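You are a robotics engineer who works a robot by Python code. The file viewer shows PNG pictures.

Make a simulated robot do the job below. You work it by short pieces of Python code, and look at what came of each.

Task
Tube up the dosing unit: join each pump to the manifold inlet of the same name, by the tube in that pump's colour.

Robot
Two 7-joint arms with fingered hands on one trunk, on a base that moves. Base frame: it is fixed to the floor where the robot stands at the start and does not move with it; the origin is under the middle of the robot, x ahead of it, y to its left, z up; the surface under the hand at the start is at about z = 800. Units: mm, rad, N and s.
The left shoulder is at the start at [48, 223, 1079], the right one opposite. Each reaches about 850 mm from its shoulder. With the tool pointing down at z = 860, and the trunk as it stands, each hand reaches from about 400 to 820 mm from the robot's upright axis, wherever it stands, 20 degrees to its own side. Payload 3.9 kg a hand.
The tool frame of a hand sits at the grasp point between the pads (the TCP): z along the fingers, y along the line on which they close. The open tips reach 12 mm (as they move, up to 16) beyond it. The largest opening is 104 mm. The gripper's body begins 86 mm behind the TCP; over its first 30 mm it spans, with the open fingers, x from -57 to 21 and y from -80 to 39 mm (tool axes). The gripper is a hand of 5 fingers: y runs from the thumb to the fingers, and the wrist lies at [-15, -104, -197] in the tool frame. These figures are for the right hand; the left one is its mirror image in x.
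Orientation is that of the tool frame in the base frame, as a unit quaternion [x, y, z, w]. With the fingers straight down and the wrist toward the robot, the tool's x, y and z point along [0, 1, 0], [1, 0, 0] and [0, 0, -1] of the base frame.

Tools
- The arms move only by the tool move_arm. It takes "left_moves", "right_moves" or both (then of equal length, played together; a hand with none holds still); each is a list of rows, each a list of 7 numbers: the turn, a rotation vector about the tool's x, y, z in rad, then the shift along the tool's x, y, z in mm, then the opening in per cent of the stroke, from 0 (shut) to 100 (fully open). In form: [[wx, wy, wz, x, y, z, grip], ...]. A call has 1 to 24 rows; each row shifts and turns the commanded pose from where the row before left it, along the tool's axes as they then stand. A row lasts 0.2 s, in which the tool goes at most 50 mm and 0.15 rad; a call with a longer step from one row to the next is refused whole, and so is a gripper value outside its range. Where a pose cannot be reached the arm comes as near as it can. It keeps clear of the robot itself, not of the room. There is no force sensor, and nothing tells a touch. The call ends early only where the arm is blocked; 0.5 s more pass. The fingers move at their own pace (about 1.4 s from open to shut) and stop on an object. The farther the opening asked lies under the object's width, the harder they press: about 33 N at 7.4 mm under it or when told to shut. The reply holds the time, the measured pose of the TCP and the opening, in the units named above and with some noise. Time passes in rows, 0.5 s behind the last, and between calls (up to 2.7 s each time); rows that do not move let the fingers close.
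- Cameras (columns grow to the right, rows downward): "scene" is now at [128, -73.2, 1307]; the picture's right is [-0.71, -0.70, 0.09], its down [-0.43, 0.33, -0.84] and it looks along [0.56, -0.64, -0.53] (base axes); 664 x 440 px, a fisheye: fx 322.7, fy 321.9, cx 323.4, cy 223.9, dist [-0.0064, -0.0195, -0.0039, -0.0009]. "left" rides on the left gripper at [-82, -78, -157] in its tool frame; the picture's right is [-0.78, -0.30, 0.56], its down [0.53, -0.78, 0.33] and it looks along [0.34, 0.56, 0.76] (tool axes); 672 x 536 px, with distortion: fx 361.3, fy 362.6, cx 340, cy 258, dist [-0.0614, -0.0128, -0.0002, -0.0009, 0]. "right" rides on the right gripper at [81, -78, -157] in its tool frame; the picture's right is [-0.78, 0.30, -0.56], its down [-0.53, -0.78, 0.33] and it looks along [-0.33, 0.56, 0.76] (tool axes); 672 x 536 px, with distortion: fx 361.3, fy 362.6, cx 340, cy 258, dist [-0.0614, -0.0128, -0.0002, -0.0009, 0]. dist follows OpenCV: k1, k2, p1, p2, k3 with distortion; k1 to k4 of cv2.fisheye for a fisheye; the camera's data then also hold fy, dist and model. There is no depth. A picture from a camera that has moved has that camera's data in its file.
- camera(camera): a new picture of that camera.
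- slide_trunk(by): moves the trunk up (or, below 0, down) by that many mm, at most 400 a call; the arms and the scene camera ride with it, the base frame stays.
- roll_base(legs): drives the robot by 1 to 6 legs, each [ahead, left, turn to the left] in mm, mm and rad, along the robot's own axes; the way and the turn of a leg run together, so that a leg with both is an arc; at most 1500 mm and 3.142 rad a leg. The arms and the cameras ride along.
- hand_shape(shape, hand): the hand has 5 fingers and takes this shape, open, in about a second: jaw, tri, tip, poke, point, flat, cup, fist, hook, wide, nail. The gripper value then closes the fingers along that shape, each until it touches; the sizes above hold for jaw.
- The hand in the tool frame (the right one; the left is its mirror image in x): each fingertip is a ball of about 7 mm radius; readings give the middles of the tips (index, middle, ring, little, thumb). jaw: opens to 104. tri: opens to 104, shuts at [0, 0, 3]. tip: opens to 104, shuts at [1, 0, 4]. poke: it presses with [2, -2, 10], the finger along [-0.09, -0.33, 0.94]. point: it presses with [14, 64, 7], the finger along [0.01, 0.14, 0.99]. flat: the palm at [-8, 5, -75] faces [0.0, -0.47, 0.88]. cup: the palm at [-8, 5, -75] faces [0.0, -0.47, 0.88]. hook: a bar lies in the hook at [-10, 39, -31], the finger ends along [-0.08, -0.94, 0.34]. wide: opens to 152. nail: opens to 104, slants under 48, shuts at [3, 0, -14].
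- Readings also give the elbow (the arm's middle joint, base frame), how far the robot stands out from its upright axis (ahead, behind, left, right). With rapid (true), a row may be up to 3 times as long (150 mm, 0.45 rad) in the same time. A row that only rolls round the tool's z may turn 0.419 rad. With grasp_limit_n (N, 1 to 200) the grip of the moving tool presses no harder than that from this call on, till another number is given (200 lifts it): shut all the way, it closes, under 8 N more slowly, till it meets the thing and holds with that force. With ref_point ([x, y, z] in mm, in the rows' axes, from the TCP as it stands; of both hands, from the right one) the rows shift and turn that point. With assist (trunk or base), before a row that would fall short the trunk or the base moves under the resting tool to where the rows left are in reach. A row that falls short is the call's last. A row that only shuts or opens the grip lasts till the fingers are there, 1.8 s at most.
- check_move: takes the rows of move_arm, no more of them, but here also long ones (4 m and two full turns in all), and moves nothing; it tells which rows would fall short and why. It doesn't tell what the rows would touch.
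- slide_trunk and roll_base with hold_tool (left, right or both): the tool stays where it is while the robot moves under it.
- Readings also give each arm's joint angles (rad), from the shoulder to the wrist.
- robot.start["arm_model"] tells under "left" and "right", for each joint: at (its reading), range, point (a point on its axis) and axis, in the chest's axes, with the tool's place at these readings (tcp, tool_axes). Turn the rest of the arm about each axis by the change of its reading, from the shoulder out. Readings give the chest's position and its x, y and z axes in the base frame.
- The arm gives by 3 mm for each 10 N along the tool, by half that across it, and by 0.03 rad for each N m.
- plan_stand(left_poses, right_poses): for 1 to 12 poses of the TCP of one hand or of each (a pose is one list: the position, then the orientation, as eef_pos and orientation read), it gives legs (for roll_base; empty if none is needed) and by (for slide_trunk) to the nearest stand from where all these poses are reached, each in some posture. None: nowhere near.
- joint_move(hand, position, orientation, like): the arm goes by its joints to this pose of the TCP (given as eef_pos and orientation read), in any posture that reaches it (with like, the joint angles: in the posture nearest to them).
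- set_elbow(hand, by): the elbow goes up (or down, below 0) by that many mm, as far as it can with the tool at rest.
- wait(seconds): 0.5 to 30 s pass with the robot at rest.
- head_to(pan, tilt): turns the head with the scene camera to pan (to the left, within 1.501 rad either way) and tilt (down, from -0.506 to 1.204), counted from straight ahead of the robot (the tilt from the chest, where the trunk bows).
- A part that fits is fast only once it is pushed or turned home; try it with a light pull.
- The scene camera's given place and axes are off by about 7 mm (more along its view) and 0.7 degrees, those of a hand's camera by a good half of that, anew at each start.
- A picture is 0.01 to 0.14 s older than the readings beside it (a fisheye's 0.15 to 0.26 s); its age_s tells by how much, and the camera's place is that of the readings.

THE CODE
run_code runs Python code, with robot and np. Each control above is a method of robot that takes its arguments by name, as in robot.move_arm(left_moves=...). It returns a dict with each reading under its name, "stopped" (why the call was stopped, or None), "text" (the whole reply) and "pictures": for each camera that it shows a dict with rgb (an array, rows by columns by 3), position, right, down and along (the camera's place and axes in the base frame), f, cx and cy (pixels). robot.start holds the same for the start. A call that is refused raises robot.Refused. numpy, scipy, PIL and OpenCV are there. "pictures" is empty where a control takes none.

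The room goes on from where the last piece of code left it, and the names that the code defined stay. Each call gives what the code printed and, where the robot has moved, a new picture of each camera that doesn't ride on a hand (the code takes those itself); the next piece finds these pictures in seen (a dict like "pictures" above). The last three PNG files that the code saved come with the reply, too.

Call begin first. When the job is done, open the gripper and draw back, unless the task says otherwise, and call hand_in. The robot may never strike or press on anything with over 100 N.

Request:
begin()

```text
The code runs in /workdir/runs/start0.
time_s: 0.0
left_eef_pos: [502.5, -9.1, 1187.7]
left_orientation: [0.707, 0.707, 0.0, 0.0]
left_grip_width: 103.7
left_shape: jaw
left_fingertips: [[-5.5, 58.2, 2.7], [11.0, 59.0, 3.6], [28.3, 59.8, -0.1], [42.9, 56.8, -18.7], [-0.4, -58.8, 1.4]]
left_joint angles: [2.377, 0.22, -1.503, 1.37, -1.557, 1.648, -1.988]
left_elbow: [301.0, 272.4, 1283.3]
right_eef_pos: [301.2, -403.2, 1204.6]
right_orientation: [0.707, 0.707, 0.001, -0.002]
right_grip_width: 103.5
right_shape: jaw
right_fingertips: [[5.6, 57.9, 3.0], [-10.9, 59.3, 4.4], [-27.8, 59.1, -0.1], [-43.0, 57.1, -19.1], [0.7, -59.1, 1.8]]
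right_joint angles: [0.684, 1.986, 0.333, 1.873, 2.035, -1.653, 0.41]
right_elbow: [-8.9, -520.4, 1208.1]
trunk travel left (down, up): [-200.0, 191.0]
robot x, y, heading: [0.3, -2.0, 0.002]
stands out: [579.0, 415.0, 338.0, 598.0]
chest position: [9.0, -0.7, 1083.6]
chest axes: [[0.9913, 0.0002, -0.1317], [0.0, 1.0, 0.0019], [0.1317, -0.0019, 0.9913]]
head pan, tilt: [-0.798, 0.471]
at 0 s; pictures: scene
```

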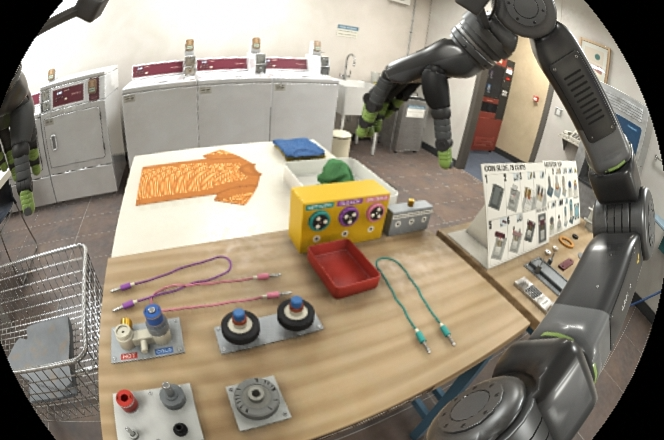

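```python
from PIL import Image
import cv2, json
s=robot.start
print({k:v for k,v in s.items() if k not in('pictures','text')})
p=s['pictures']['scene']
print({k:v for k,v in p.items() if k!='rgb'})
im=Image.fromarray(p['rgb'])
im.crop((260,150,480,380)).resize((1100,1150),Image.LANCZOS).save('a.png')
im.crop((90,230,330,380)).resize((1200,750),Image.LANCZOS).save('b.png')
```

```text
{'stopped': None, 'time_s': 0.0, 'left_eef_pos': [502.5, -9.1, 1187.7], 'left_orientation': [0.707, 0.707, 0.0, 0.0], 'left_grip_width': 103.7, 'left_shape': 'jaw', 'left_fingertips': [[-5.5, 58.2, 2.7], [11.0, 59.0, 3.6], [28.3, 59.8, -0.1], [42.9, 56.8, -18.7], [-0.4, -58.8, 1.4]], 'left_joint angles': [2.377, 0.22, -1.503, 1.37, -1.557, 1.648, -1.988], 'left_elbow': [301.0, 272.4, 1283.3], 'right_eef_pos': [301.2, -403.2, 1204.6], 'right_orientation': [0.707, 0.707, 0.001, -0.002], 'right_grip_width': 103.5, 'right_shape': 'jaw', 'right_fingertips': [[5.6, 57.9, 3.0], [-10.9, 59.3, 4.4], [-27.8, 59.1, -0.1], [-43.0, 57.1, -19.1], [0.7, -59.1, 1.8]], 'right_joint angles': [0.684, 1.986, 0.333, 1.873, 2.035, -1.653, 0.41], 'right_elbow': [-8.9, -520.4, 1208.1], 'trunk travel left (down, up)': [-200.0, 191.0], 'robot x, y, heading': [0.3, -2.0, 0.002], 'stands out': [579.0, 415.0, 338.0, 598.0], 'chest position': [9.0, -0.7, 1083.6], 'chest axes': [[0.9913, 0.0002, -0.1317], [0.0, 1.0, 0.0019], [0.1317, -0.0019, 0.9913]], 'head pan, tilt': [-0.798, 0.471], 'arm_model': {'left': {'at': [2.37661, 0.22044, -1.5036, 1.37078, -1.55771, 1.64794, -1.98845], 'range': [[-1.15192, 2.96706], [-0.40143, 2.56563], [-2.56563, 2.56563], [0.03491, 2.51327], [-2.86234, 2.86234], [-2.00713, 2.00713], [-3.00197, 3.00197]], 'point': [[39.5, 155.6, 0.3], [39.5, 225.1, 0.1], [105.9, 246.7, 69.3], [262.8, 277.6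, 234.9], [298.4, 197.7, 280.9], [346.6, 10.5, 351.1], [385.1, 10.4, 311.9]], 'axis': [[-0.0002, -1.0, 0.0019], [-0.7218, 0.0015, 0.6922], [-0.6755, -0.2198, -0.7039], [0.7303, -0.067, -0.6799], [-0.2344, 0.9102, -0.3414], [0.6512, 0.4078, 0.64], [-0.7016, 0.0019, 0.7126]], 'slides': [False, False, False, False, False, False, False], 'tcp': [476.0, -5.0, 169.3], 'tool_axes': [[-0.0003, 1.0, -0.003], [0.9913, 0.0007, 0.1315], [0.1315, -0.0029, -0.9913]]}, 'right': {'at': [0.68417, 1.98636, 0.33406, 1.87256, 2.03453, -1.65283, 0.41068], 'range': [[-1.15192, 2.96706], [-0.40143, 2.56563], [-2.56563, 2.56563], [0.03491, 2.51327], [-2.86234, 2.86234], [-2.00713, 2.00713], [-3.00197, 3.00197]], 'point': [[39.4, -151.5, 0.8], [39.4, -221.0, 1.0], [14.3, -310.9, 31.9], [-33.5, -517.9, 120.6], [22.3, -495.9, 199.1], [144.4, -413.7, 342.8], [183.0, -413.8, 303.6]], 'axis': [[-0.0002, -1.0, 0.0019], [-0.7747, -0.001, -0.6324], [-0.2555, -0.9143, 0.3144], [-0.8005, 0.3824, 0.4615], [0.5936, 0.3995, 0.6986], [0.284, -0.9162, 0.2826], [0.7018, -0.0022, -0.7124]], 'slides': [False, False, False, False, False, False, False], 'tcp': [273.9, -399.3, 160.9], 'tool_axes': [[0.0004, 1.0, -0.0026], [0.9913, -0.0001, 0.1317], [0.1317, -0.0027, -0.9913]]}}}
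{'position': array([ 128. ,  -73.2, 1307. ]), 'right': array([-0.7098, -0.6982,  0.093 ]), 'down': array([-0.4316,  0.3268, -0.8408]), 'along': array([ 0.5566, -0.637 , -0.5333]), 'f': 322.7, 'cx': 323.4, 'cy': 223.9, 'fy': 321.9, 'dist': array([-0.0064, -0.0195, -0.0039, -0.0009]), 'model': 'fisheye', 'age_s': 0.205}
at 0 s; pictures: a.png, b.png
```

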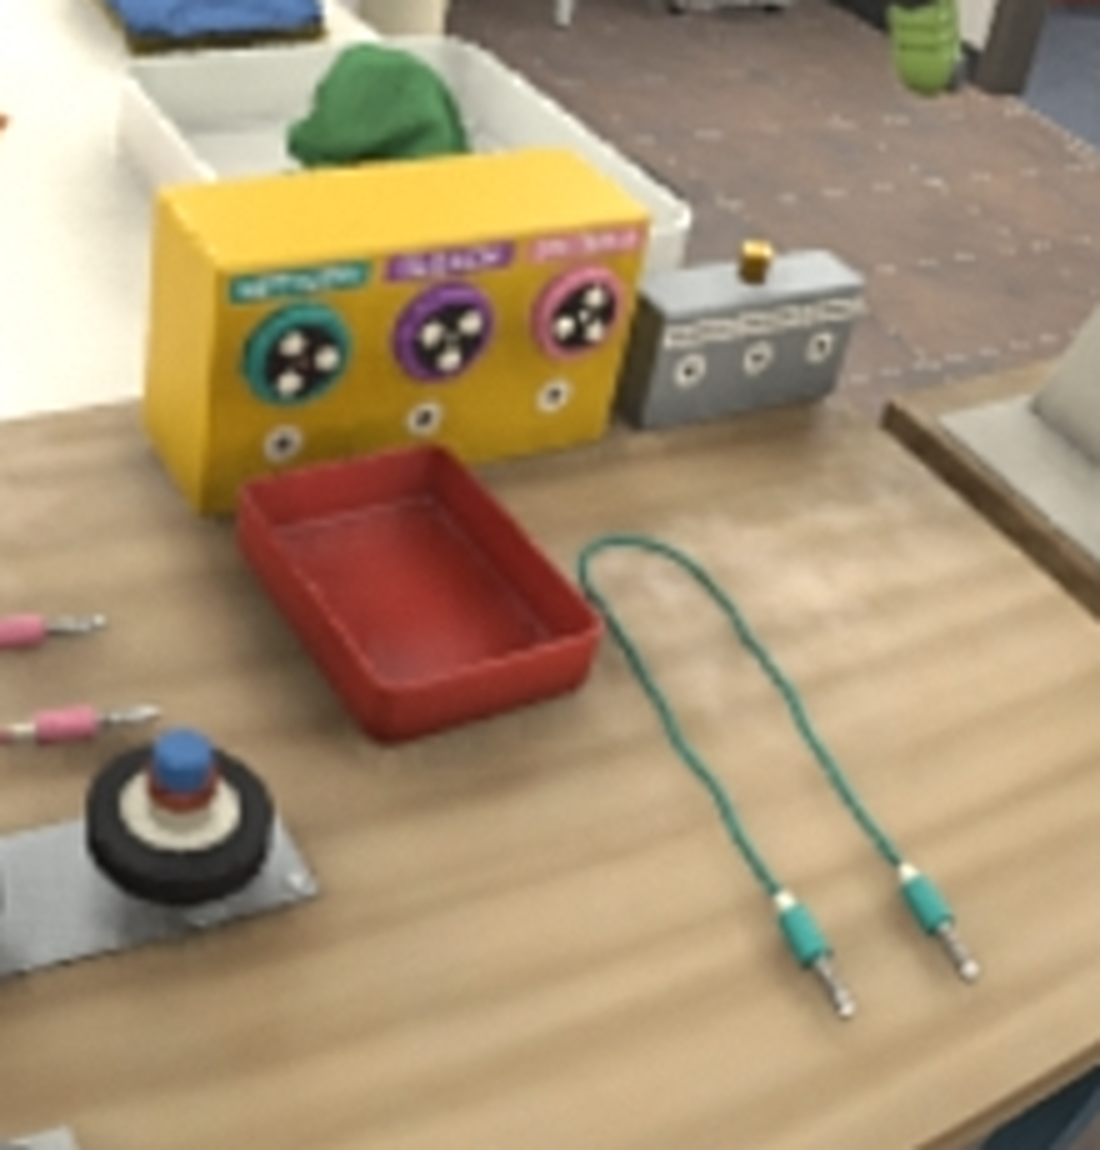

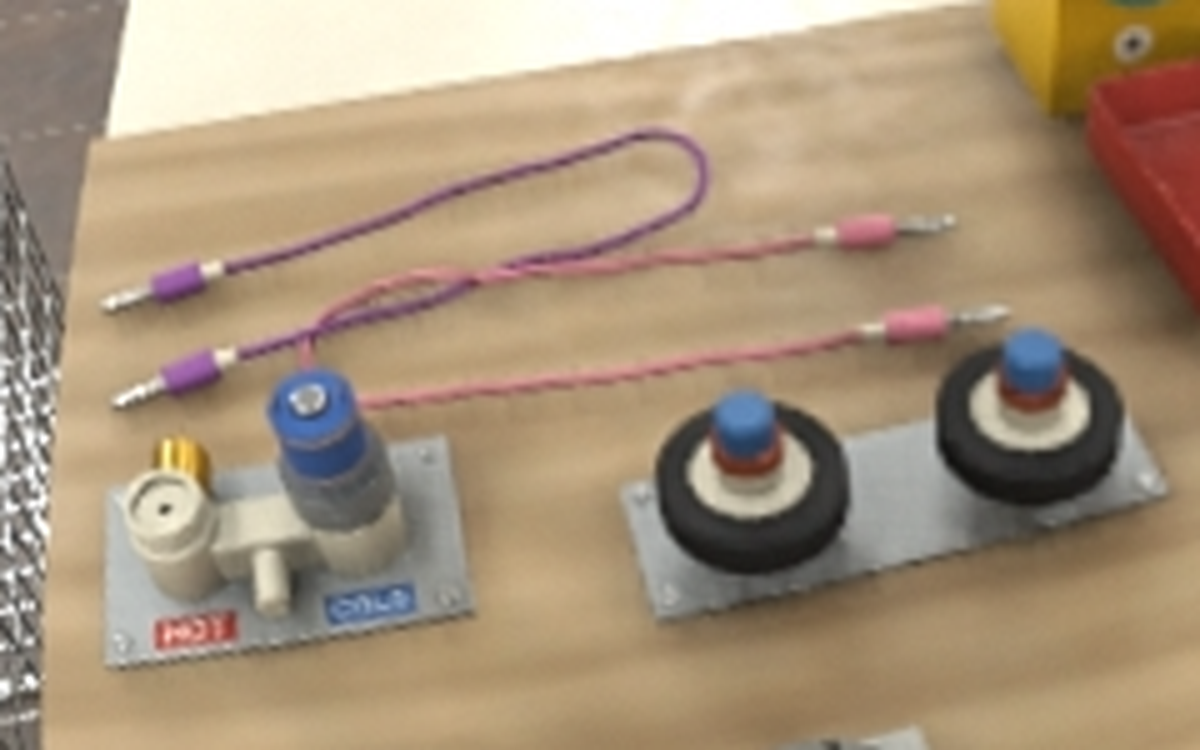

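```python
from scipy.spatial.transform import Rotation as Rot
np.set_printoptions(precision=1,suppress=True,linewidth=160)
def KK(p): return np.array([[p['f'],0,p['cx']],[0,p.get('fy',p['f']),p['cy']],[0,0,1.]])
def RC(p): return np.array([p['right'],p['down'],p['along']],float).T
def ray(p,u,v):
    pt=np.array([[[u,v]]],float)
    if p.get('model')=='fisheye': n=cv2.fisheye.undistortPoints(pt,KK(p),np.array(p['dist'],float))[0,0]
    else: n=cv2.undistortPointsIter(pt,KK(p),np.array(p['dist'],float),None,None,(3,50,1e-8))[0,0]
    d=RC(p)@np.array([n[0],n[1],1.]); return np.array(p['position'],float),d/np.linalg.norm(d)
def onz(p,u,v,z=800):
    o,d=ray(p,u,v); return o+d*(z-o[2])/d[2]
def proj(p,X):
    X=np.atleast_2d(np.array(X,float)); c=(X-p['position'])@RC(p)
    if p.get('model')=='fisheye': r=cv2.fisheye.projectPoints(c[None],np.zeros(3),np.zeros(3),KK(p),np.array(p['dist'],float))[0]
    else: r=cv2.projectPoints(c,np.zeros(3),np.zeros(3),KK(p),np.array(p['dist'],float))[0]
    return r.reshape(-1,2)
def tri(obs):
    A=np.zeros((3,3));b=np.zeros(3)
    rs=[ray(*o) for o in obs]
    for o,d in rs:
        M=np.eye(3)-np.outer(d,d);A+=M;b+=M@o
    X=np.linalg.solve(A,b)
    return X,[float(np.linalg.norm(np.cross(X-o,d))) for o,d in rs]
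P0=p
for n,(u,v) in dict(ybl=(301,253),ybr=(381,238),mbl=(388,236),mbr=(425,230),tray1=(336,298),tray2=(378,288),g1=(421,337),g2=(445,330),gloop=(385,257),pink1=(263,276),pink2=(273,295),pu1=(125,286),pu2=(128,304),puloop=(230,262),tFL=(108,259),tR=(530,325),tfr=(436,232),tb=(310,440),tl=(102,440),w1=(241,335),w2=(296,322),valve=(150,340),plate=(160,410),pl2=(258,402)).items():
    print(n,onz(p,u,v))
```

```text
ybl [ 594.5 -532.9  800. ]
ybr [ 502.7 -758.6  800. ]
mbl [ 495.4 -784.2  800. ]
mbr [ 437.1 -910.8  800. ]
tray1 [ 425.9 -483.4  800. ]
tray2 [ 382.5 -582.2  800. ]
g1 [ 227.  -530.2  800. ]
g2 [ 196.1 -585.7  800. ]
gloop [ 442.2 -693.8  800. ]
pink1 [ 584.2 -403.4  800. ]
pink2 [ 521.  -382.8  800. ]
pu1 [ 750.7 -110.3  800. ]
pu2 [689.2 -97.4 800. ]
puloop [ 674.8 -369.3  800. ]
tFL [882.7 -98.1 800. ]
tR [  19.1 -758.3  800. ]
tfr [ 406.7 -931.4  800. ]
tb [ 230.4 -215.2  800. ]
tl [416.3  82.4 800. ]
w1 [ 473.  -263.4  800. ]
w2 [ 431.4 -370.1  800. ]
valve [ 567.2 -103.2  800. ]
plate [418.6 -48.9 800. ]
pl2 [ 337.3 -198.8  800. ]
at 0 s; pictures: none, as the robot has not moved
```

```python
def save(p,name,scale=2,box=None):
    im=Image.fromarray(p['rgb'])
    if box: im=im.crop(box)
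    im.resize((int(im.width*scale),int(im.height*scale)),Image.LANCZOS).save(name)
def cam(c):
    return robot.camera(camera=c)['pictures'][c]
r=robot.head_to(pan=-1.4,tilt=1.0); print(r['text']); Pa=cam('scene'); save(Pa,'a.png')
r=robot.head_to(pan=-0.3,tilt=1.1); Pb=cam('scene'); save(Pb,'b.png')
r=robot.head_to(pan=1.0,tilt=0.9); Pc=cam('scene'); save(Pc,'c.png')
```

```text
time_s: 1.4
left_eef_pos: [502.3, -9.6, 1187.9]
left_orientation: [0.707, 0.707, 0.0, -0.001]
left_grip_width: 103.7
left_shape: jaw
left_fingertips: [[-5.5, 58.2, 2.7], [11.0, 59.0, 3.6], [28.3, 59.8, -0.1], [42.9, 56.8, -18.7], [-0.4, -58.8, 1.4]]
left_joint angles: [2.377, 0.218, -1.503, 1.368, -1.557, 1.649, -1.99]
left_elbow: [301.0, 272.4, 1283.3]
right_eef_pos: [301.6, -403.0, 1204.5]
right_orientation: [0.707, 0.707, 0.001, -0.002]
right_grip_width: 103.5
right_shape: jaw
right_fingertips: [[5.6, 57.9, 3.0], [-10.9, 59.3, 4.4], [-27.8, 59.1, -0.1], [-43.0, 57.1, -19.1], [0.7, -59.1, 1.8]]
right_joint angles: [0.682, 1.986, 0.333, 1.873, 2.035, -1.651, 0.412]
right_elbow: [-8.9, -520.4, 1208.1]
trunk travel left (down, up): [-200.0, 191.0]
robot x, y, heading: [0.3, -2.0, 0.002]
stands out: [579.0, 415.0, 338.0, 598.0]
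chest position: [9.0, -0.8, 1083.6]
chest axes: [[0.9913, 0.0003, -0.1317], [0.0, 1.0, 0.0019], [0.1317, -0.0019, 0.9913]]
head pan, tilt: [-1.401, 1.0]
at 5 s; pictures: scene, a.png, b.png, c.png
```

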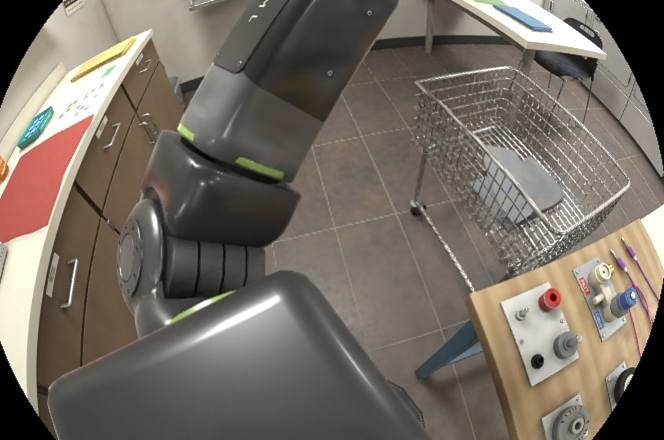

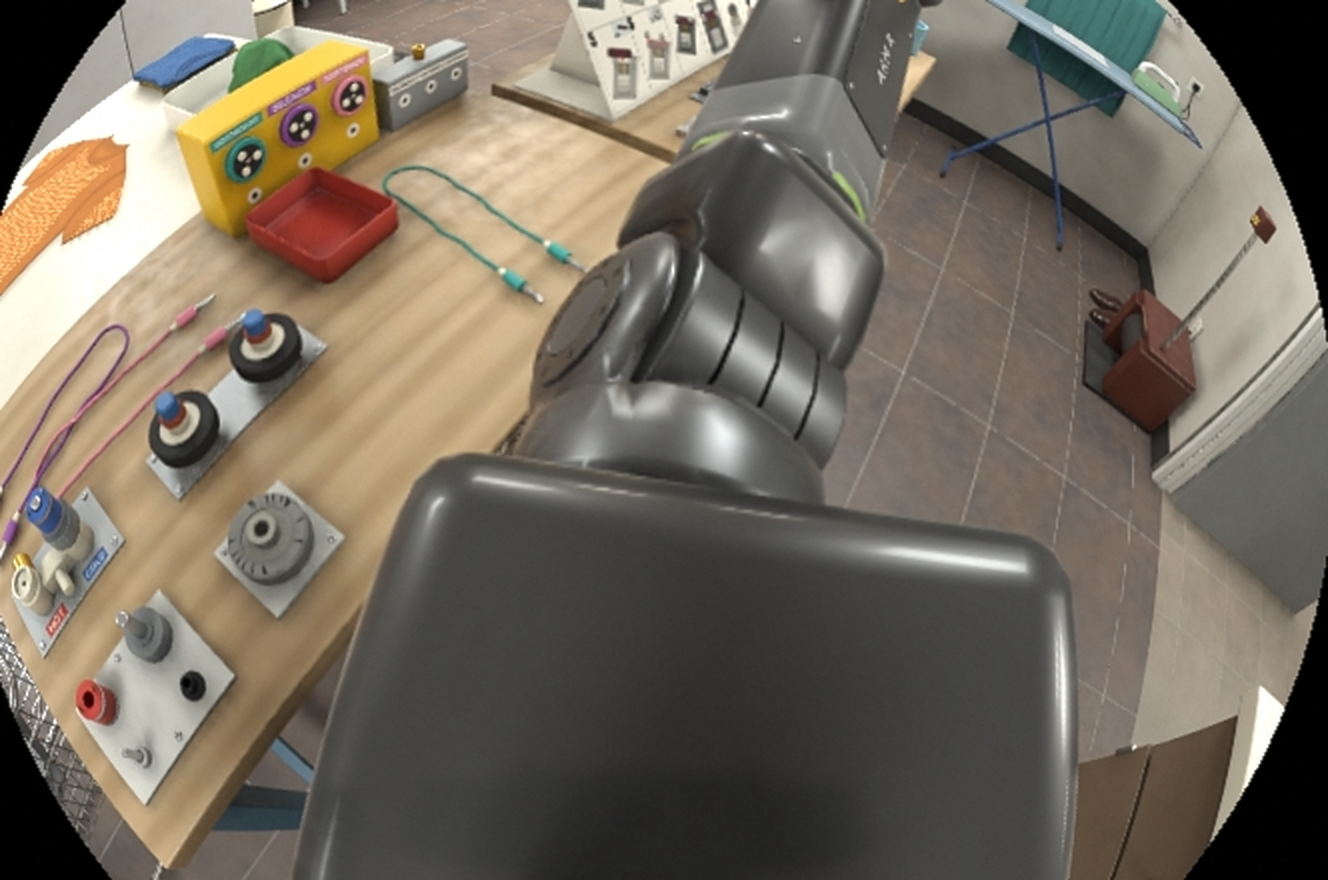

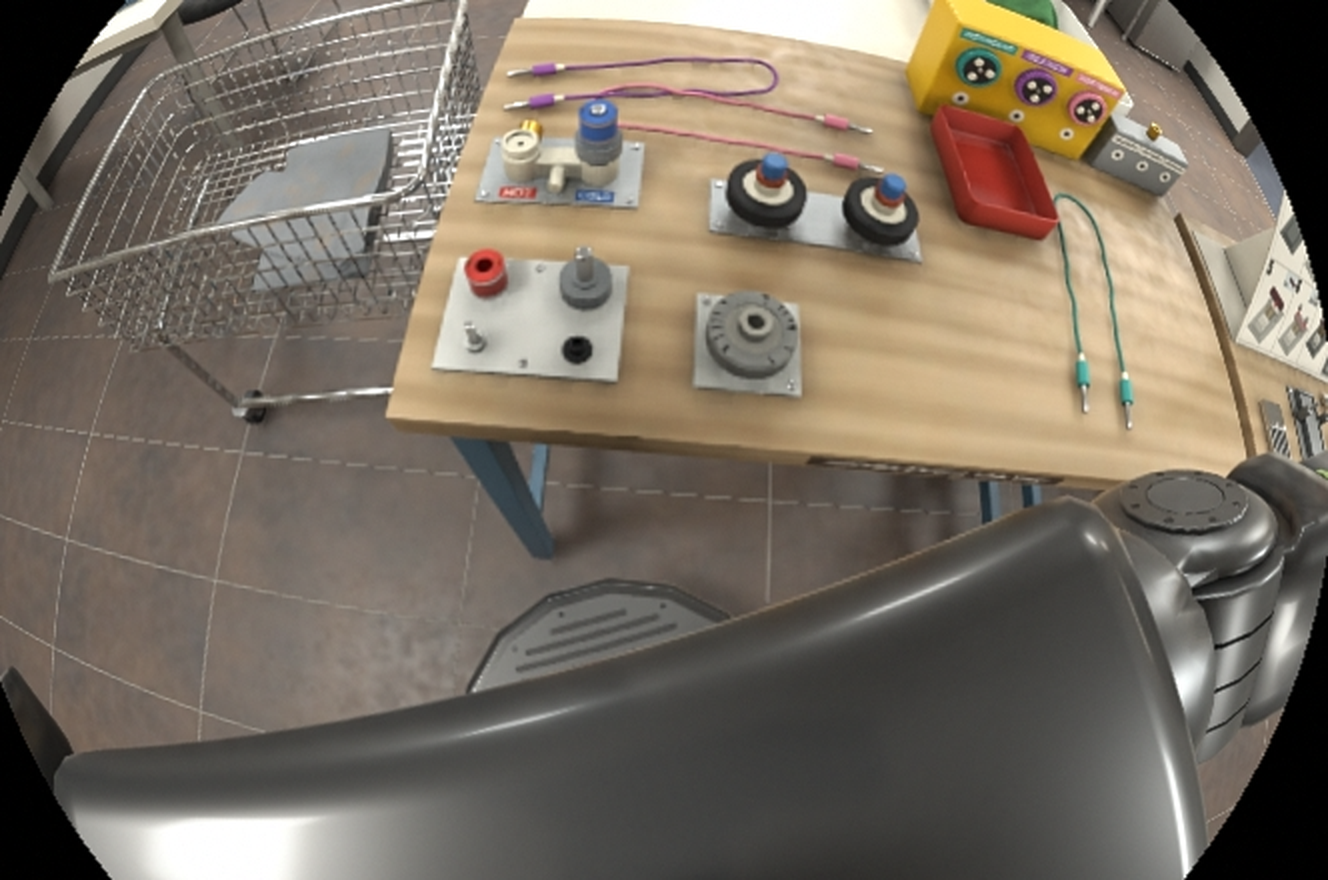

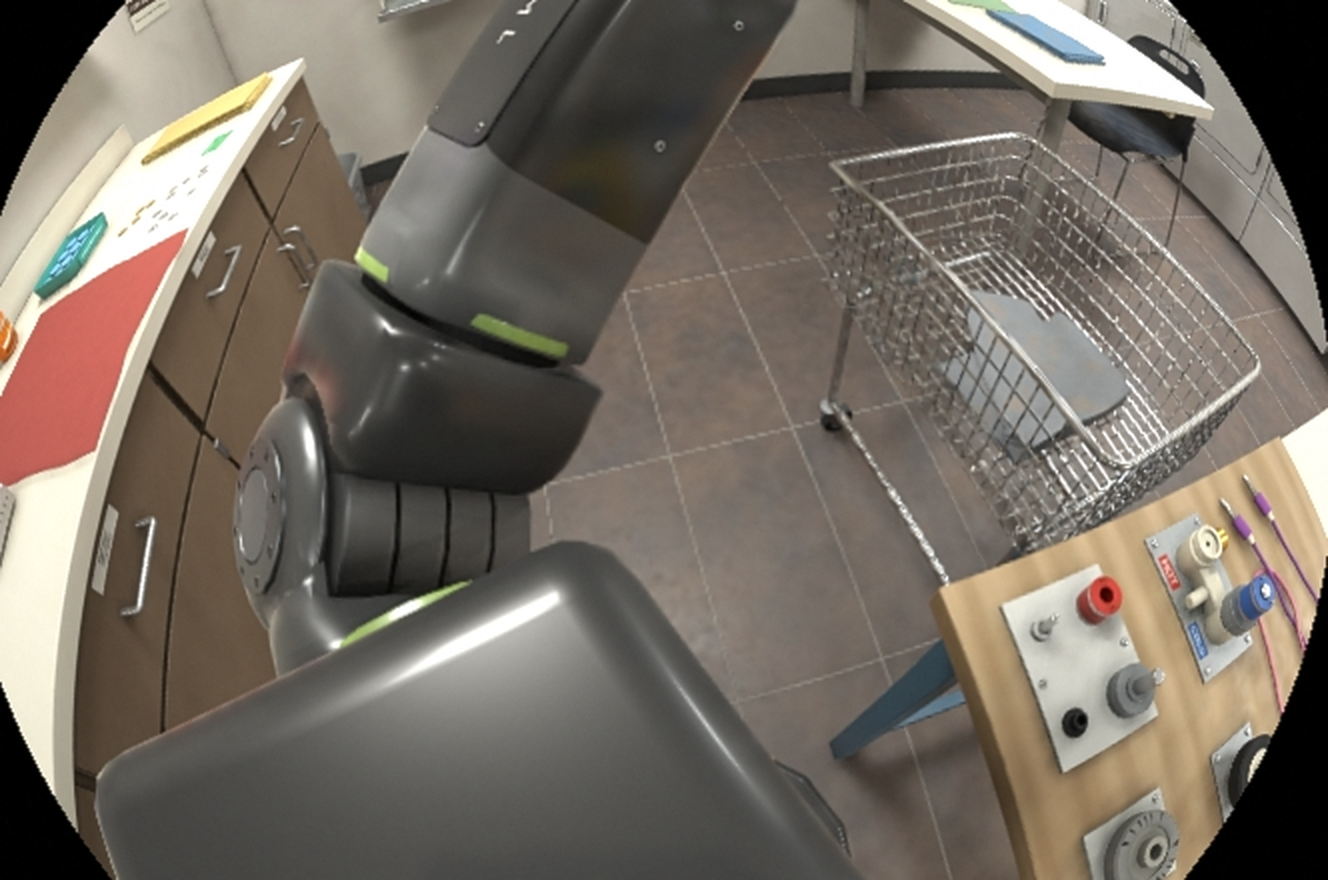

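```python
th=-0.370
def T2B(th): return np.array([[np.cos(th),-np.sin(th),0],[np.sin(th),np.cos(th),0],[0,0,1]])
TB=T2B(th)
def tt(X): return np.array(X)@TB
def bb(X): return np.array(X)@TB.T
for z in (850,900,950):
    print(z,[tt(onz(Pc,u/2,v/2,z)) for u,v in [(303,60),(160,345),(75,700)]],[tt(onz(Pa,u/2,v/2,z)) for u,v in [(1260,688),(1215,870)]])
print('floor',[tt(onz(Pc,u/2,v/2,0)) for u,v in [(365,215),(835,757),(835,425)]],[tt(onz(Pb,u/2,v/2,0)) for u,v in [(545,558),(610,578),(550,595),(680,585),(470,690)]])
print('wall',[tt(onz(Pa,u/2,v/2,0)) for u,v in [(945,175),(1060,248),(1085,380),(1155,480),(1120,750)]])
print('table',[tt(onz(Pb,u/2,v/2,800)) for u,v in [(388,418),(800,455),(1130,478),(517,19),(900,55),(1178,215),(1245,450)]])
r=robot.head_to(pan=-0.6,tilt=0.3)
for sh in ('tip','nail','tri'):
    r=robot.hand_shape(shape=sh,hand='right'); print(sh,r['right_fingertips'],r['right_grip_width'])
    r=robot.move_arm(right_moves=[[0,0,0,0,0,0,13]]); print(sh,r['right_fingertips'],r['right_grip_width'])
    a=cam('scene');b=cam('right')
    W=Image.new('RGB',(1336,536));W.paste(Image.fromarray(a['rgb']),(0,0));W.paste(Image.fromarray(b['rgb']),(664,0));W.save(sh+'.png')
```

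```text
850 [array([-611. , 2011.8,  850. ]), array([-546.7,  752.3,  850. ]), array([-557.8,  245.3,  850. ])] [array([-590.1, -433.7,  850. ]), array([-576.8, -200.1,  850. ])]
900 [array([-530.6, 1784.6,  900. ]), array([-473.9,  674.5,  900. ]), array([-483.7,  227.6,  900. ])] [array([-508.9, -387.4,  900. ]), array([-497.2, -181.7,  900. ])]
950 [array([-450.1, 1557.5,  950. ]), array([-401.1,  596.8,  950. ]), array([-409.6,  209.9,  950. ])] [array([-427.7, -341.1,  950. ]), array([-417.6, -163.3,  950. ])]
floor [array([-787.1, 2452.6,    0. ]), array([308. , 176.8,   0. ]), array([563.5, 917.6,   0. ])] [array([321.9, 190.5,   0. ]), array([293.8,  59.2,   0. ]), array([249.4, 173. ,   0. ]), array([290.4, -78.1,   0. ]), array([ 43.6, 311.8,   0. ])]
wall [array([   -5.8, -2762.1,     0. ]), array([ -617. , -2745.9,     0. ]), array([ -776.3, -1941.3,     0. ]), array([-1152.9, -1709.6,     0. ]), array([-1158.2,  -730. ,     0. ])]
table [array([288., 223., 800.]), array([ 284.5, -101.5,  800. ]), array([ 289.1, -449.2,  800. ]), array([843. , 221.4, 800. ]), array([ 855.5, -275.3,  800. ]), array([ 699.4, -716.9,  800. ]), array([ 338.5, -697.3,  800. ])]
tip [[-0.2, 57.7, 1.4], [-8.7, -2.3, -44.2], [-24.7, -8.3, -50.0], [-37.0, -9.6, -55.7], [0.7, -59.1, 1.8]] 97.7
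tip [[1.3, 12.9, 3.7], [-8.5, -3.7, -47.2], [-25.6, -6.8, -55.1], [-36.0, -7.8, -61.5], [0.1, -14.8, 3.5]] 12.2
nail [[-0.7, 57.6, 2.3], [-8.5, -3.7, -47.2], [-25.6, -6.8, -55.1], [-36.0, -7.8, -61.5], [-0.5, -58.9, 2.2]] 96.9
nail [[2.8, 13.6, -13.8], [-9.2, -4.6, -48.2], [-25.6, -6.8, -55.1], [-36.5, -8.1, -62.6], [2.0, -15.0, -15.1]] 14.0
tri [[7.8, 55.2, 3.5], [-7.8, 54.3, 3.9], [-25.6, -6.8, -55.1], [-36.5, -8.1, -62.6], [1.2, -57.8, 2.8]] 98.2
tri [[9.5, 14.0, 3.8], [-8.6, 14.6, 3.8], [-25.6, -6.8, -55.1], [-36.6, -8.6, -61.8], [-0.3, -15.4, 3.0]] 12.3
at 18 s; pictures: scene, tip.png, nail.png, tri.png
```

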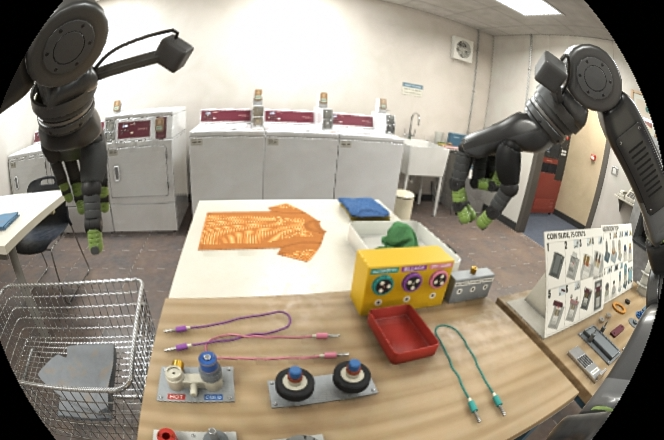

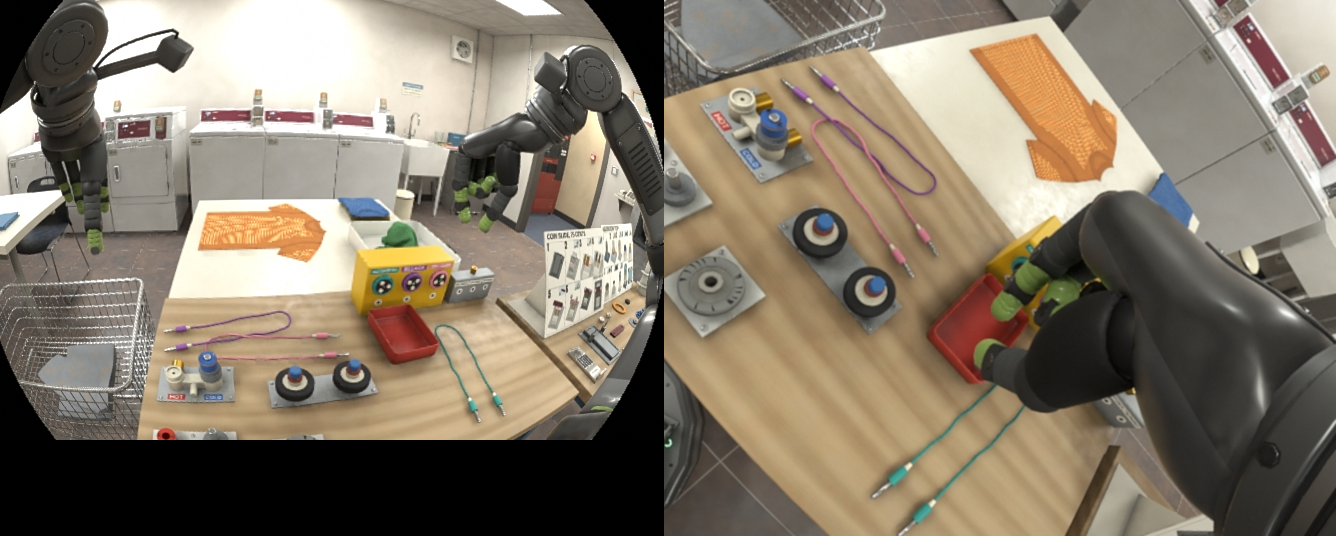

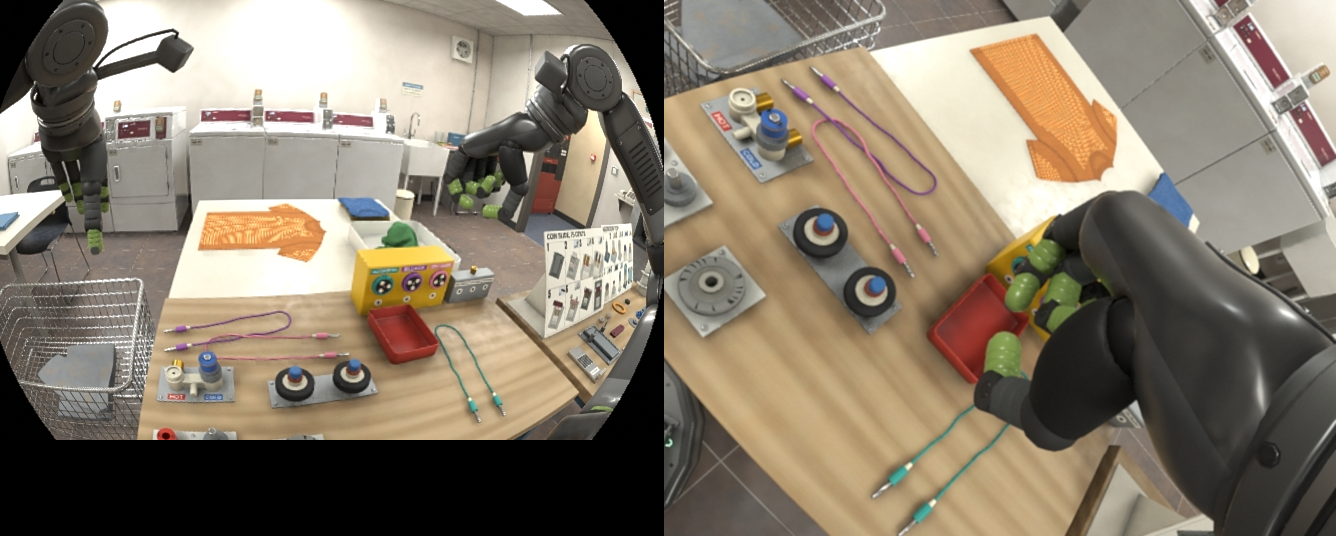

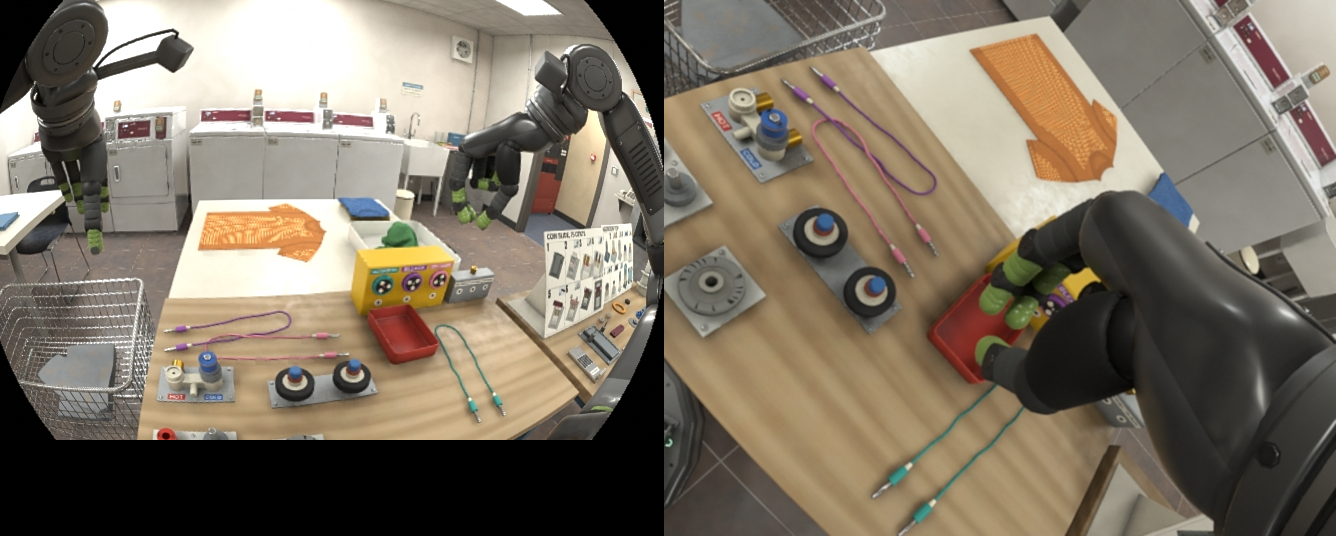

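```python
S={}
def upd(r):
    S.update({k:v for k,v in r.items() if k not in('pictures','text')}); 
    if r.get('stopped'): print('STOPPED',r['stopped'])
    return r
def pose(h):
    return np.array(S[h+'_eef_pos'],float), Rot.from_quat(S[h+'_orientation']).as_matrix()
def cam(c):
    r=upd(robot.camera(camera=c)); p=r['pictures'][c]
    p['S']=dict(S); p['name']=c
    return p
def show(h):
    p,R=pose(h); print(h,'pos(t)',tt(p),'axes(t)',np.round((TB.T@R).T,3).tolist(),'w',S[h+'_grip_width'],'q',S[h+'_joint angles'],'elbow',tt(S[h+'_elbow']))
r=upd(robot.roll_base(legs=[[0,0,-0.372],[0,-250,0]])); print(r['text'])
r=upd(robot.head_to(pan=-0.25,tilt=0.55))
Pd=cam('scene'); save(Pd,'a.png')
```

```text
time_s: 21.8
left_eef_pos: [375.7, -422.0, 1188.8]
left_orientation: [0.825, 0.565, 0.0, -0.001]
left_grip_width: 103.7
left_shape: jaw
left_fingertips: [[-5.5, 58.2, 2.7], [11.0, 59.0, 3.6], [28.3, 59.8, -0.1], [42.9, 56.8, -18.7], [-0.4, -58.8, 1.4]]
left_joint angles: [2.377, 0.22, -1.503, 1.37, -1.557, 1.649, -1.99]
left_elbow: [289.3, -84.8, 1280.0]
right_eef_pos: [45.3, -715.2, 1205.4]
right_orientation: [0.825, 0.565, 0.001, 0.0]
right_grip_width: 11.6
right_shape: tri
right_fingertips: [[8.6, 13.4, 4.7], [-8.6, 14.6, 3.8], [-25.6, -6.8, -55.1], [-36.6, -8.6, -61.8], [-0.3, -15.4, 3.0]]
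right_joint angles: [0.681, 1.991, 0.339, 1.873, 2.04, -1.651, 0.414]
right_elbow: [-287.2, -712.0, 1207.6]
trunk travel left (down, up): [-200.0, 191.0]
robot x, y, heading: [-89.5, -233.3, -0.372]
stands out: [579.0, 415.0, 339.0, 597.0]
chest position: [-83.1, -235.8, 1082.1]
chest axes: [[0.9242, -0.3584, -0.1316], [0.3617, 0.9323, 0.0014], [0.1222, -0.0489, 0.9913]]
head pan, tilt: [-0.602, 0.298]
at 23 s; pictures: scene, a.png
```

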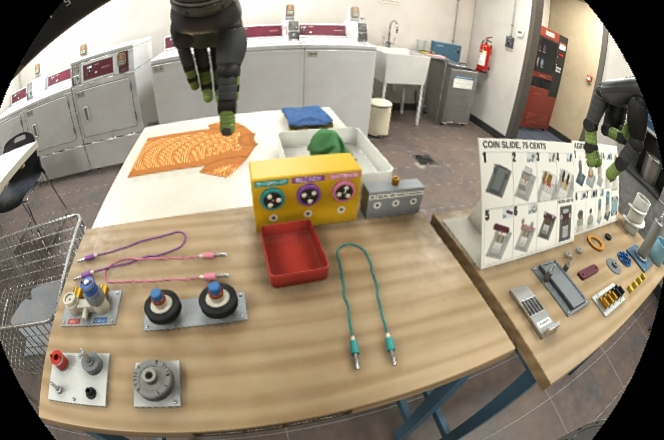

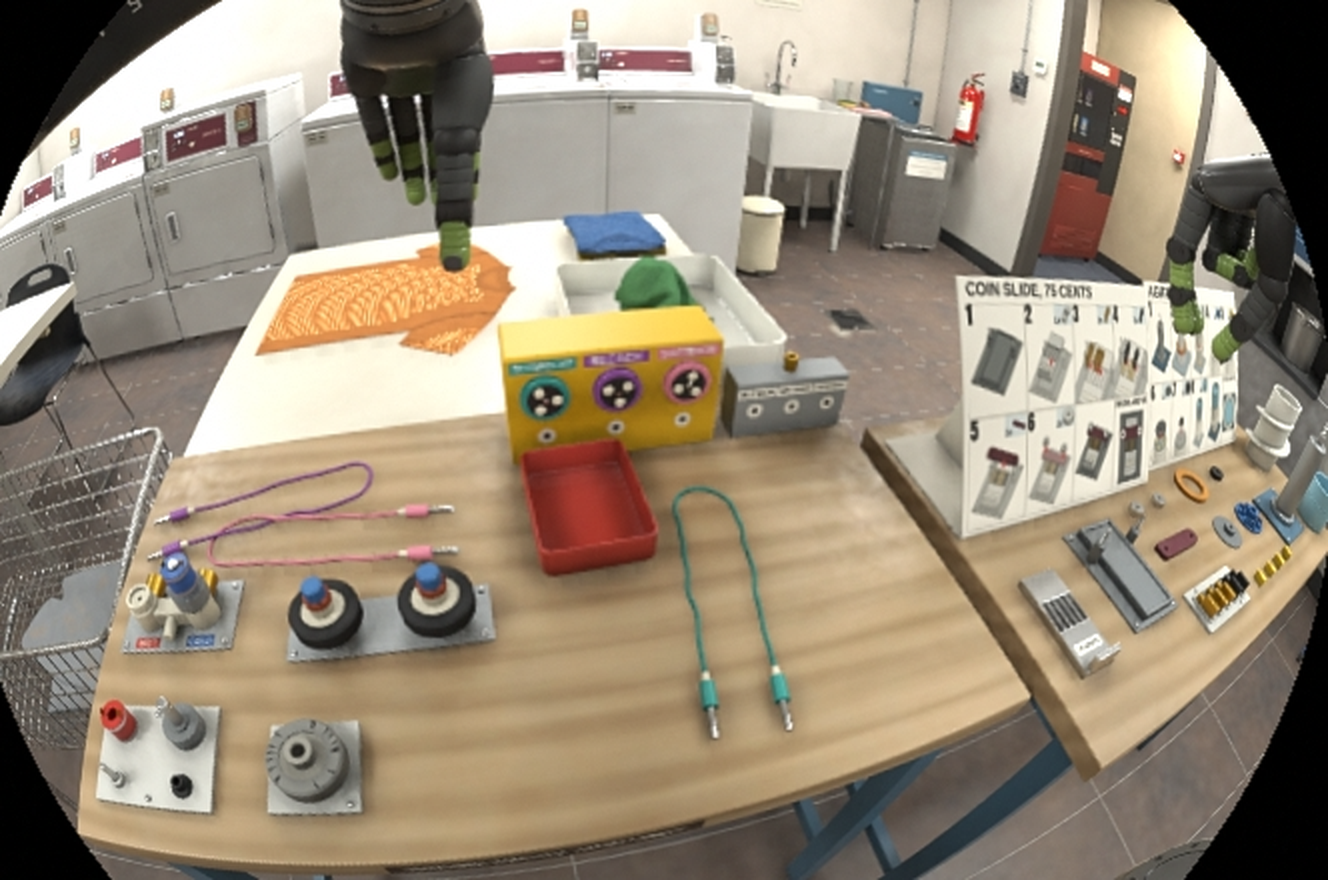

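```python
from scipy.optimize import least_squares
AM=robot.start['arm_model']
def chest():
    return np.array(S['chest position'],float), np.array(S['chest axes'],float).T
def fk(h,q,ch=None,full=False):
    m=AM[h]; R=np.eye(3);t=np.zeros(3);pts=[]
    for i in range(7):
        a=np.array(m['axis'][i]);a=a/np.linalg.norm(a);c=np.array(m['point'][i])
        pts.append(R@c+t)
        Ri=Rot.from_rotvec(a*(q[i]-m['at'][i])).as_matrix()
        t=R@(c-Ri@c)+t; R=R@Ri
    cp,cR=ch if ch is not None else chest()
    P=cR@(R@np.array(m['tcp'])+t)+cp; RR=cR@R@np.array(m['tool_axes']).T
    if full: return P,RR,np.array([cR@x+cp for x in pts])
    return P,RR
def rv(R): return Rot.from_matrix(R).as_rotvec()
def ik(h,P,R,q0,ch=None,w=0.3):
    rg=np.array(AM[h]['range']);lo=rg[:,0]+0.03;hi=rg[:,1]-0.03
    q0=np.clip(q0,lo+1e-3,hi-1e-3)
    def f(q):
        p,r=fk(h,q,ch); return np.r_[p-P,200*rv(R.T@r),w*(q-q0)]
    s=least_squares(f,q0,bounds=(lo,hi),max_nfev=60)
    return s.x,np.linalg.norm(s.fun[:6])
def GR(h,yaw,tilt):
    # yaw: direction of the pin in the table frame (deg); tilt: tool z leans toward the pin (deg)
    a=np.radians(yaw);t=np.radians(tilt)
    d=np.array([np.cos(a),np.sin(a),0]);up=np.array([0,0,1.])
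    x=d*np.cos(t)+up*np.sin(t); z=d*np.sin(t)-up*np.cos(t)
    if h=='left': x=-x
    return TB@np.array([x,np.cross(z,x),z]).T
for h in('left','right'): print(fk(h,S[h+'_joint angles'])[0],pose(h)[0])
def sols(h,P,R,n=14,ch=None):
    rg=np.array(AM[h]['range']);out=[];rs=np.random.RandomState(0)
    for k in range(n):
        q0=rg[:,0]+(rg[:,1]-rg[:,0])*(0.15+0.7*rs.rand(7))
        q,e=ik(h,P,R,q0,ch)
        if e<1:
            mg=np.min(np.minimum(q-rg[:,0],rg[:,1]-q))
            out.append((mg,q,tt(fk(h,q,ch,True)[2][3])))
    out.sort(key=lambda x:-x[0]); return out
for name,P,yaw in [('pump1',(700,-325,845),0),('man3',(700,-665,845),0),('green',(400,-440,805),180),('pink',(690,-165,805),-90)]:
  for tilt in (0,30):
    o=sols('right',bb(P),GR('right',yaw,tilt))
    print(name,tilt,len(o))
    for mg,q,e in o[:4]: print('   %.2f'%mg,np.round(q,2).tolist(),e)
```

```text
[ 375.3 -420.3 1187.3] [ 374.5 -421.4 1188.3]
[  45.3 -713.5 1205.9] [  45.1 -715.6 1206. ]
pump1 0 0
pump1 30 12
   0.33 [1.58, -0.07, -1.58, 0.75, -2.44, 1.68, -0.57] [ 369.8 -428.6 1037.3]
   0.24 [1.38, -0.12, -1.05, 0.75, 0.13, -1.77, 2.36] [ 356.5 -414.3  984.6]
   0.23 [1.35, -0.14, -0.97, 0.75, 0.04, -1.77, 2.33] [ 353.6 -409.7  978. ]
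   0.23 [1.34, -0.15, -0.94, 0.75, 0.0, -1.77, 2.31] [ 352.4 -407.8  975.5]
man3 0 0
man3 30 13
   0.59 [1.72, 0.69, -1.85, 1.13, -2.28, 1.29, -0.74] [ 312.2 -664.7 1077. ]
   0.54 [1.03, 0.14, 0.08, 1.13, -0.54, -1.45, 1.5] [ 312.3 -519.2  890.4]
   0.53 [1.03, 0.18, 0.01, 1.13, -0.48, -1.47, 1.54] [ 310.4 -531.6  891.2]
   0.51 [1.31, 0.65, -1.04, 1.13, 0.38, -1.5, 2.11] [ 301.7 -655.3  982.5]
green 0 9
   0.55 [1.01, 1.05, -0.96, 1.97, 1.73, -1.23, -0.83] [ 191.4 -747.1  973.4]
   0.54 [1.52, 1.12, -1.59, 1.97, -1.22, 0.97, 2.24] [ 204.4 -757.8 1047.6]
   0.54 [0.96, 1.03, -0.88, 1.97, -1.44, 1.27, 2.32] [ 189.9 -743.5  962.4]
   0.54 [0.91, 1.0, -0.81, 1.97, -1.46, 1.3, 2.33] [ 188.6 -739.8  952.4]
green 30 6
   0.66 [1.56, 0.88, -1.7, 1.53, -0.82, 1.34, 2.21] [ 269.1 -710.4 1042.8]
   0.03 [0.82, 0.56, -0.44, 1.53, 1.64, -1.98, -0.66] [ 240.2 -636.9  870.1]
   0.03 [0.82, 0.56, -0.44, 1.53, 1.64, -1.98, -0.66] [ 240.2 -636.9  870.1]
   0.03 [-1.12, 2.45, 0.69, 1.53, 2.83, -1.13, -1.28] [ 299.  -671.  1143.9]
pink 0 0
pink 30 0
at 23 s; pictures: none, as the robot has not moved
```

```python
GRIP={'left':100,'right':13}
def rows_to(P0,R0,P,R,grip,step=35,rstep=0.13,nmin=1):
    w=rv(R0.T@R); n=int(max(nmin,np.ceil(np.linalg.norm(P-P0)/step),np.ceil(np.linalg.norm(w)/rstep)))
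    rows=[];Rc=R0.copy()
    for i in range(n):
        d=Rc.T@(P-P0)/n
        rows.append([*map(float,w/n),*map(float,d),float(grip)]); Rc=Rc@Rot.from_rotvec(w/n).as_matrix()
    return rows
def run(h,rows,**kw):
    for i in range(0,len(rows),24):
        r=upd(robot.move_arm(**{h+'_moves':rows[i:i+24]},**kw))
        if r.get('stopped'): print(r['text'][:300]); return r
    return r
def path(h,wps,grip=None,step=35,rstep=0.13,nmin=1):
    if grip is None: grip=GRIP[h]
    P0,R0=pose(h); rows=[]
    for P,R in wps:
        if R is None: R=R0
        rows+=rows_to(P0,R0,np.array(P,float),R,grip,step,rstep,nmin); P0,R0=np.array(P,float),R
    return rows
def go(h,P,R=None,grip=None,step=35,rstep=0.13,**kw):
    if grip is not None: GRIP[h]=grip
    r=run(h,path(h,[(P,R)],None,step,rstep),**kw)
    p,Rr=pose(h); e=np.linalg.norm(p-P)
    if e>3: print('!! off by',tt(p-P))
    return r
def chk(h,wps):
    rows=path(h,wps,step=120,rstep=0.5)
    r=robot.check_move(**{h+'_moves':rows}); print(len(rows),'rows:',r['text'][:900])
def quat(R): return [float(x) for x in Rot.from_matrix(R).as_quat()]
chk('right',[(bb([520,-560,1060]),GR('right',0,30))])
```

```text
4 rows: every row is in reach
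right fingertips at the last pose, as now bent (base frame): [[286.0, -726.0, 1060.0], [272.0, -722.0, 1051.0], [239.0, -687.0, 1094.0], [227.0, -681.0, 1095.0], [289.0, -698.0, 1056.0]]
at 23 s; pictures: scene
```

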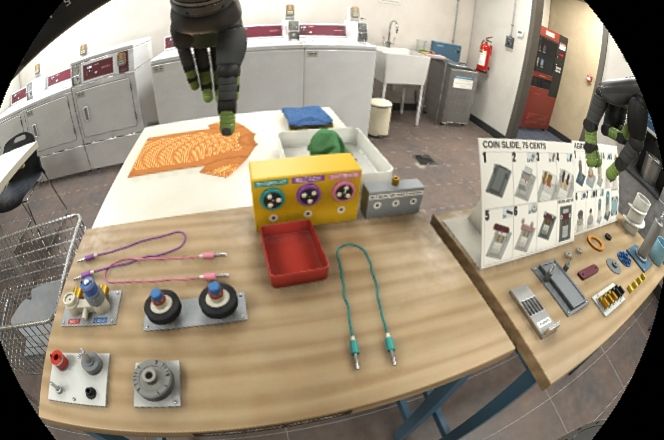

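```python
go('left',bb([500,-30,1170])); show('left')
go('right',bb([520,-560,1060]),GR('right',0,30)); show('right')
V1=cam('right'); save(V1,'a.png')
```

```text
left pos(t) [ 500.6  -29.8 1169.5] axes(t) [[-0.0, 1.0, 0.0], [1.0, 0.0, 0.0], [0.0, 0.0, -1.0]] w 103.7 q [2.34, 0.819, -1.494, 1.67, -1.569, 1.641, -2.288] elbow [ 239.7  200.3 1222.7]
right pos(t) [ 519.9 -559.2 1058.7] axes(t) [[0.868, 0.002, 0.496], [0.001, -1.0, 0.002], [0.496, -0.001, -0.868]] w 11.6 q [-0.4, 2.503, 0.691, 1.941, 1.503, -1.515, 2.714] elbow [ 198.5 -656.5 1302.5]
at 29 s; pictures: scene, a.png
```

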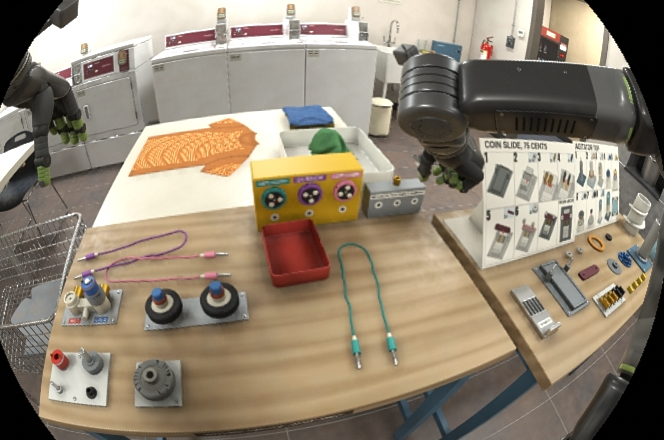

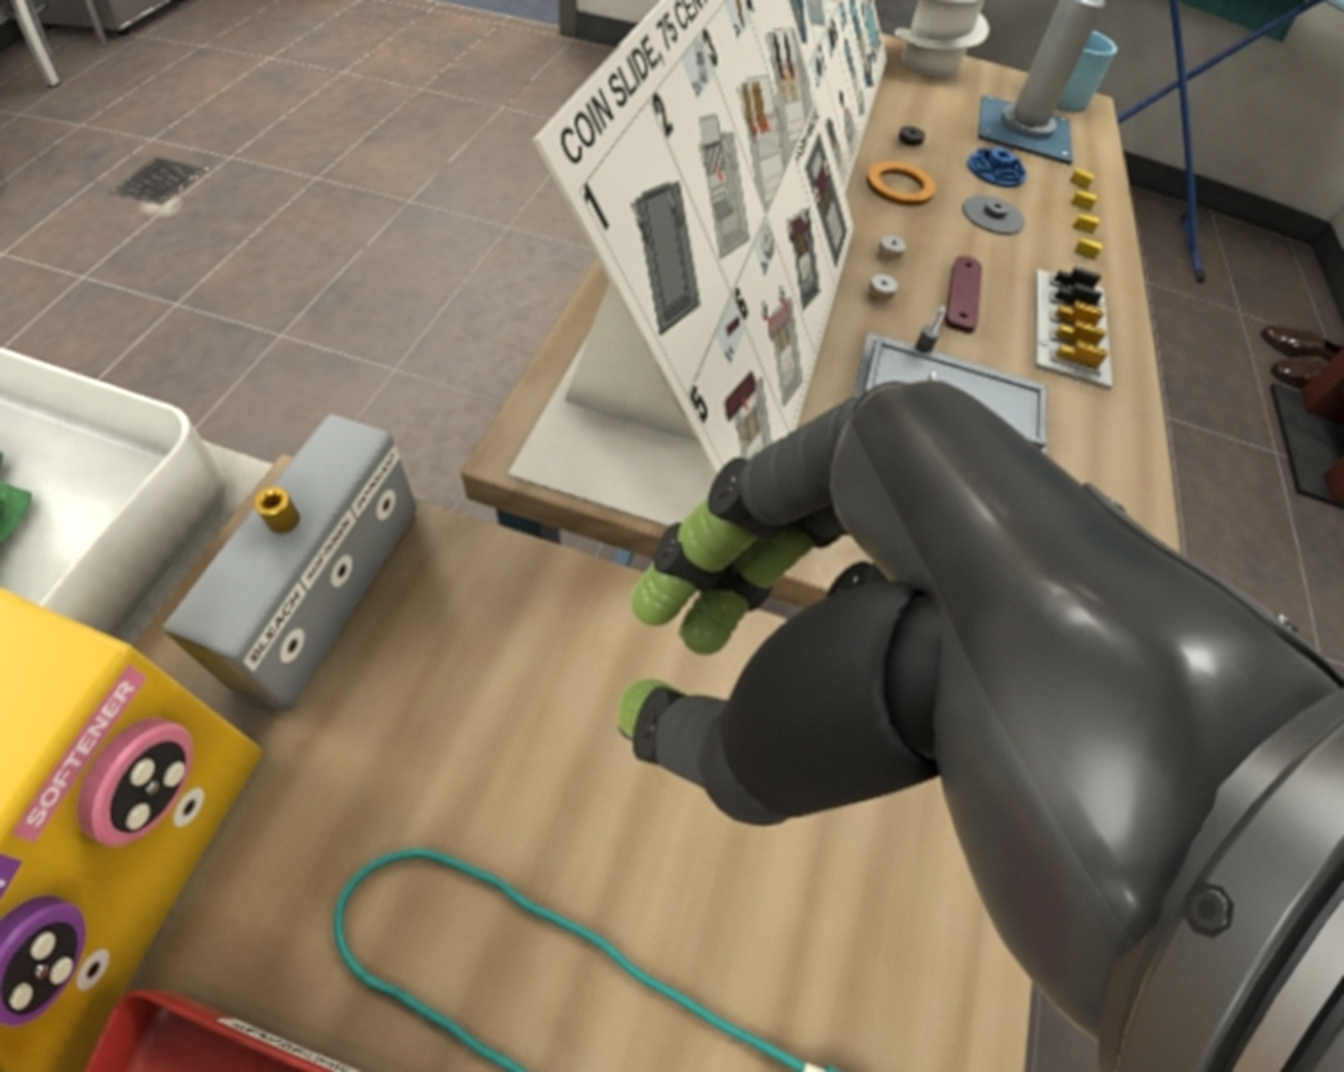

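```python
VW=[V1]
for P,yaw,tilt in [((600,-600,940),10,45),((610,-480,930),0,45),((600,-370,950),0,40)]:
    go('right',bb(P),GR('right',yaw,tilt)); show('right')
    upd(robot.wait(seconds=0.5))
    VW.append(cam('right'))
for n,v in zip('abc',VW[1:]): save(v,n+'.png')
```

```text
right pos(t) [ 600.5 -602.   940.4] axes(t) [[0.695, 0.121, 0.709], [0.172, -0.985, -0.002], [0.698, 0.123, -0.705]] w 11.6 q [-0.81, 2.269, 0.707, 1.939, 0.789, -1.248, 2.939] elbow [ 236.7 -714.8 1198.3]
!! off by [ -1.8 -28.1   3.5]
right pos(t) [ 608.2 -508.1  933.5] axes(t) [[0.708, 0.027, 0.706], [0.041, -0.999, -0.003], [0.705, 0.031, -0.709]] w 11.6 q [-1.176, 2.47, 1.157, 1.848, 0.808, -1.658, 3.018] elbow [ 307.1 -661.6 1147.1]
!! off by [   8.  -115.7  -11.9]
right pos(t) [ 608.  -485.7  938.1] axes(t) [[0.722, 0.033, 0.691], [0.041, -0.999, 0.005], [0.691, 0.025, -0.723]] w 11.6 q [-1.171, 2.534, 1.175, 1.824, 0.857, -1.693, 3.021] elbow [ 315.9 -644.8 1151.3]
at 34 s; pictures: scene, a.png, b.png, c.png
```

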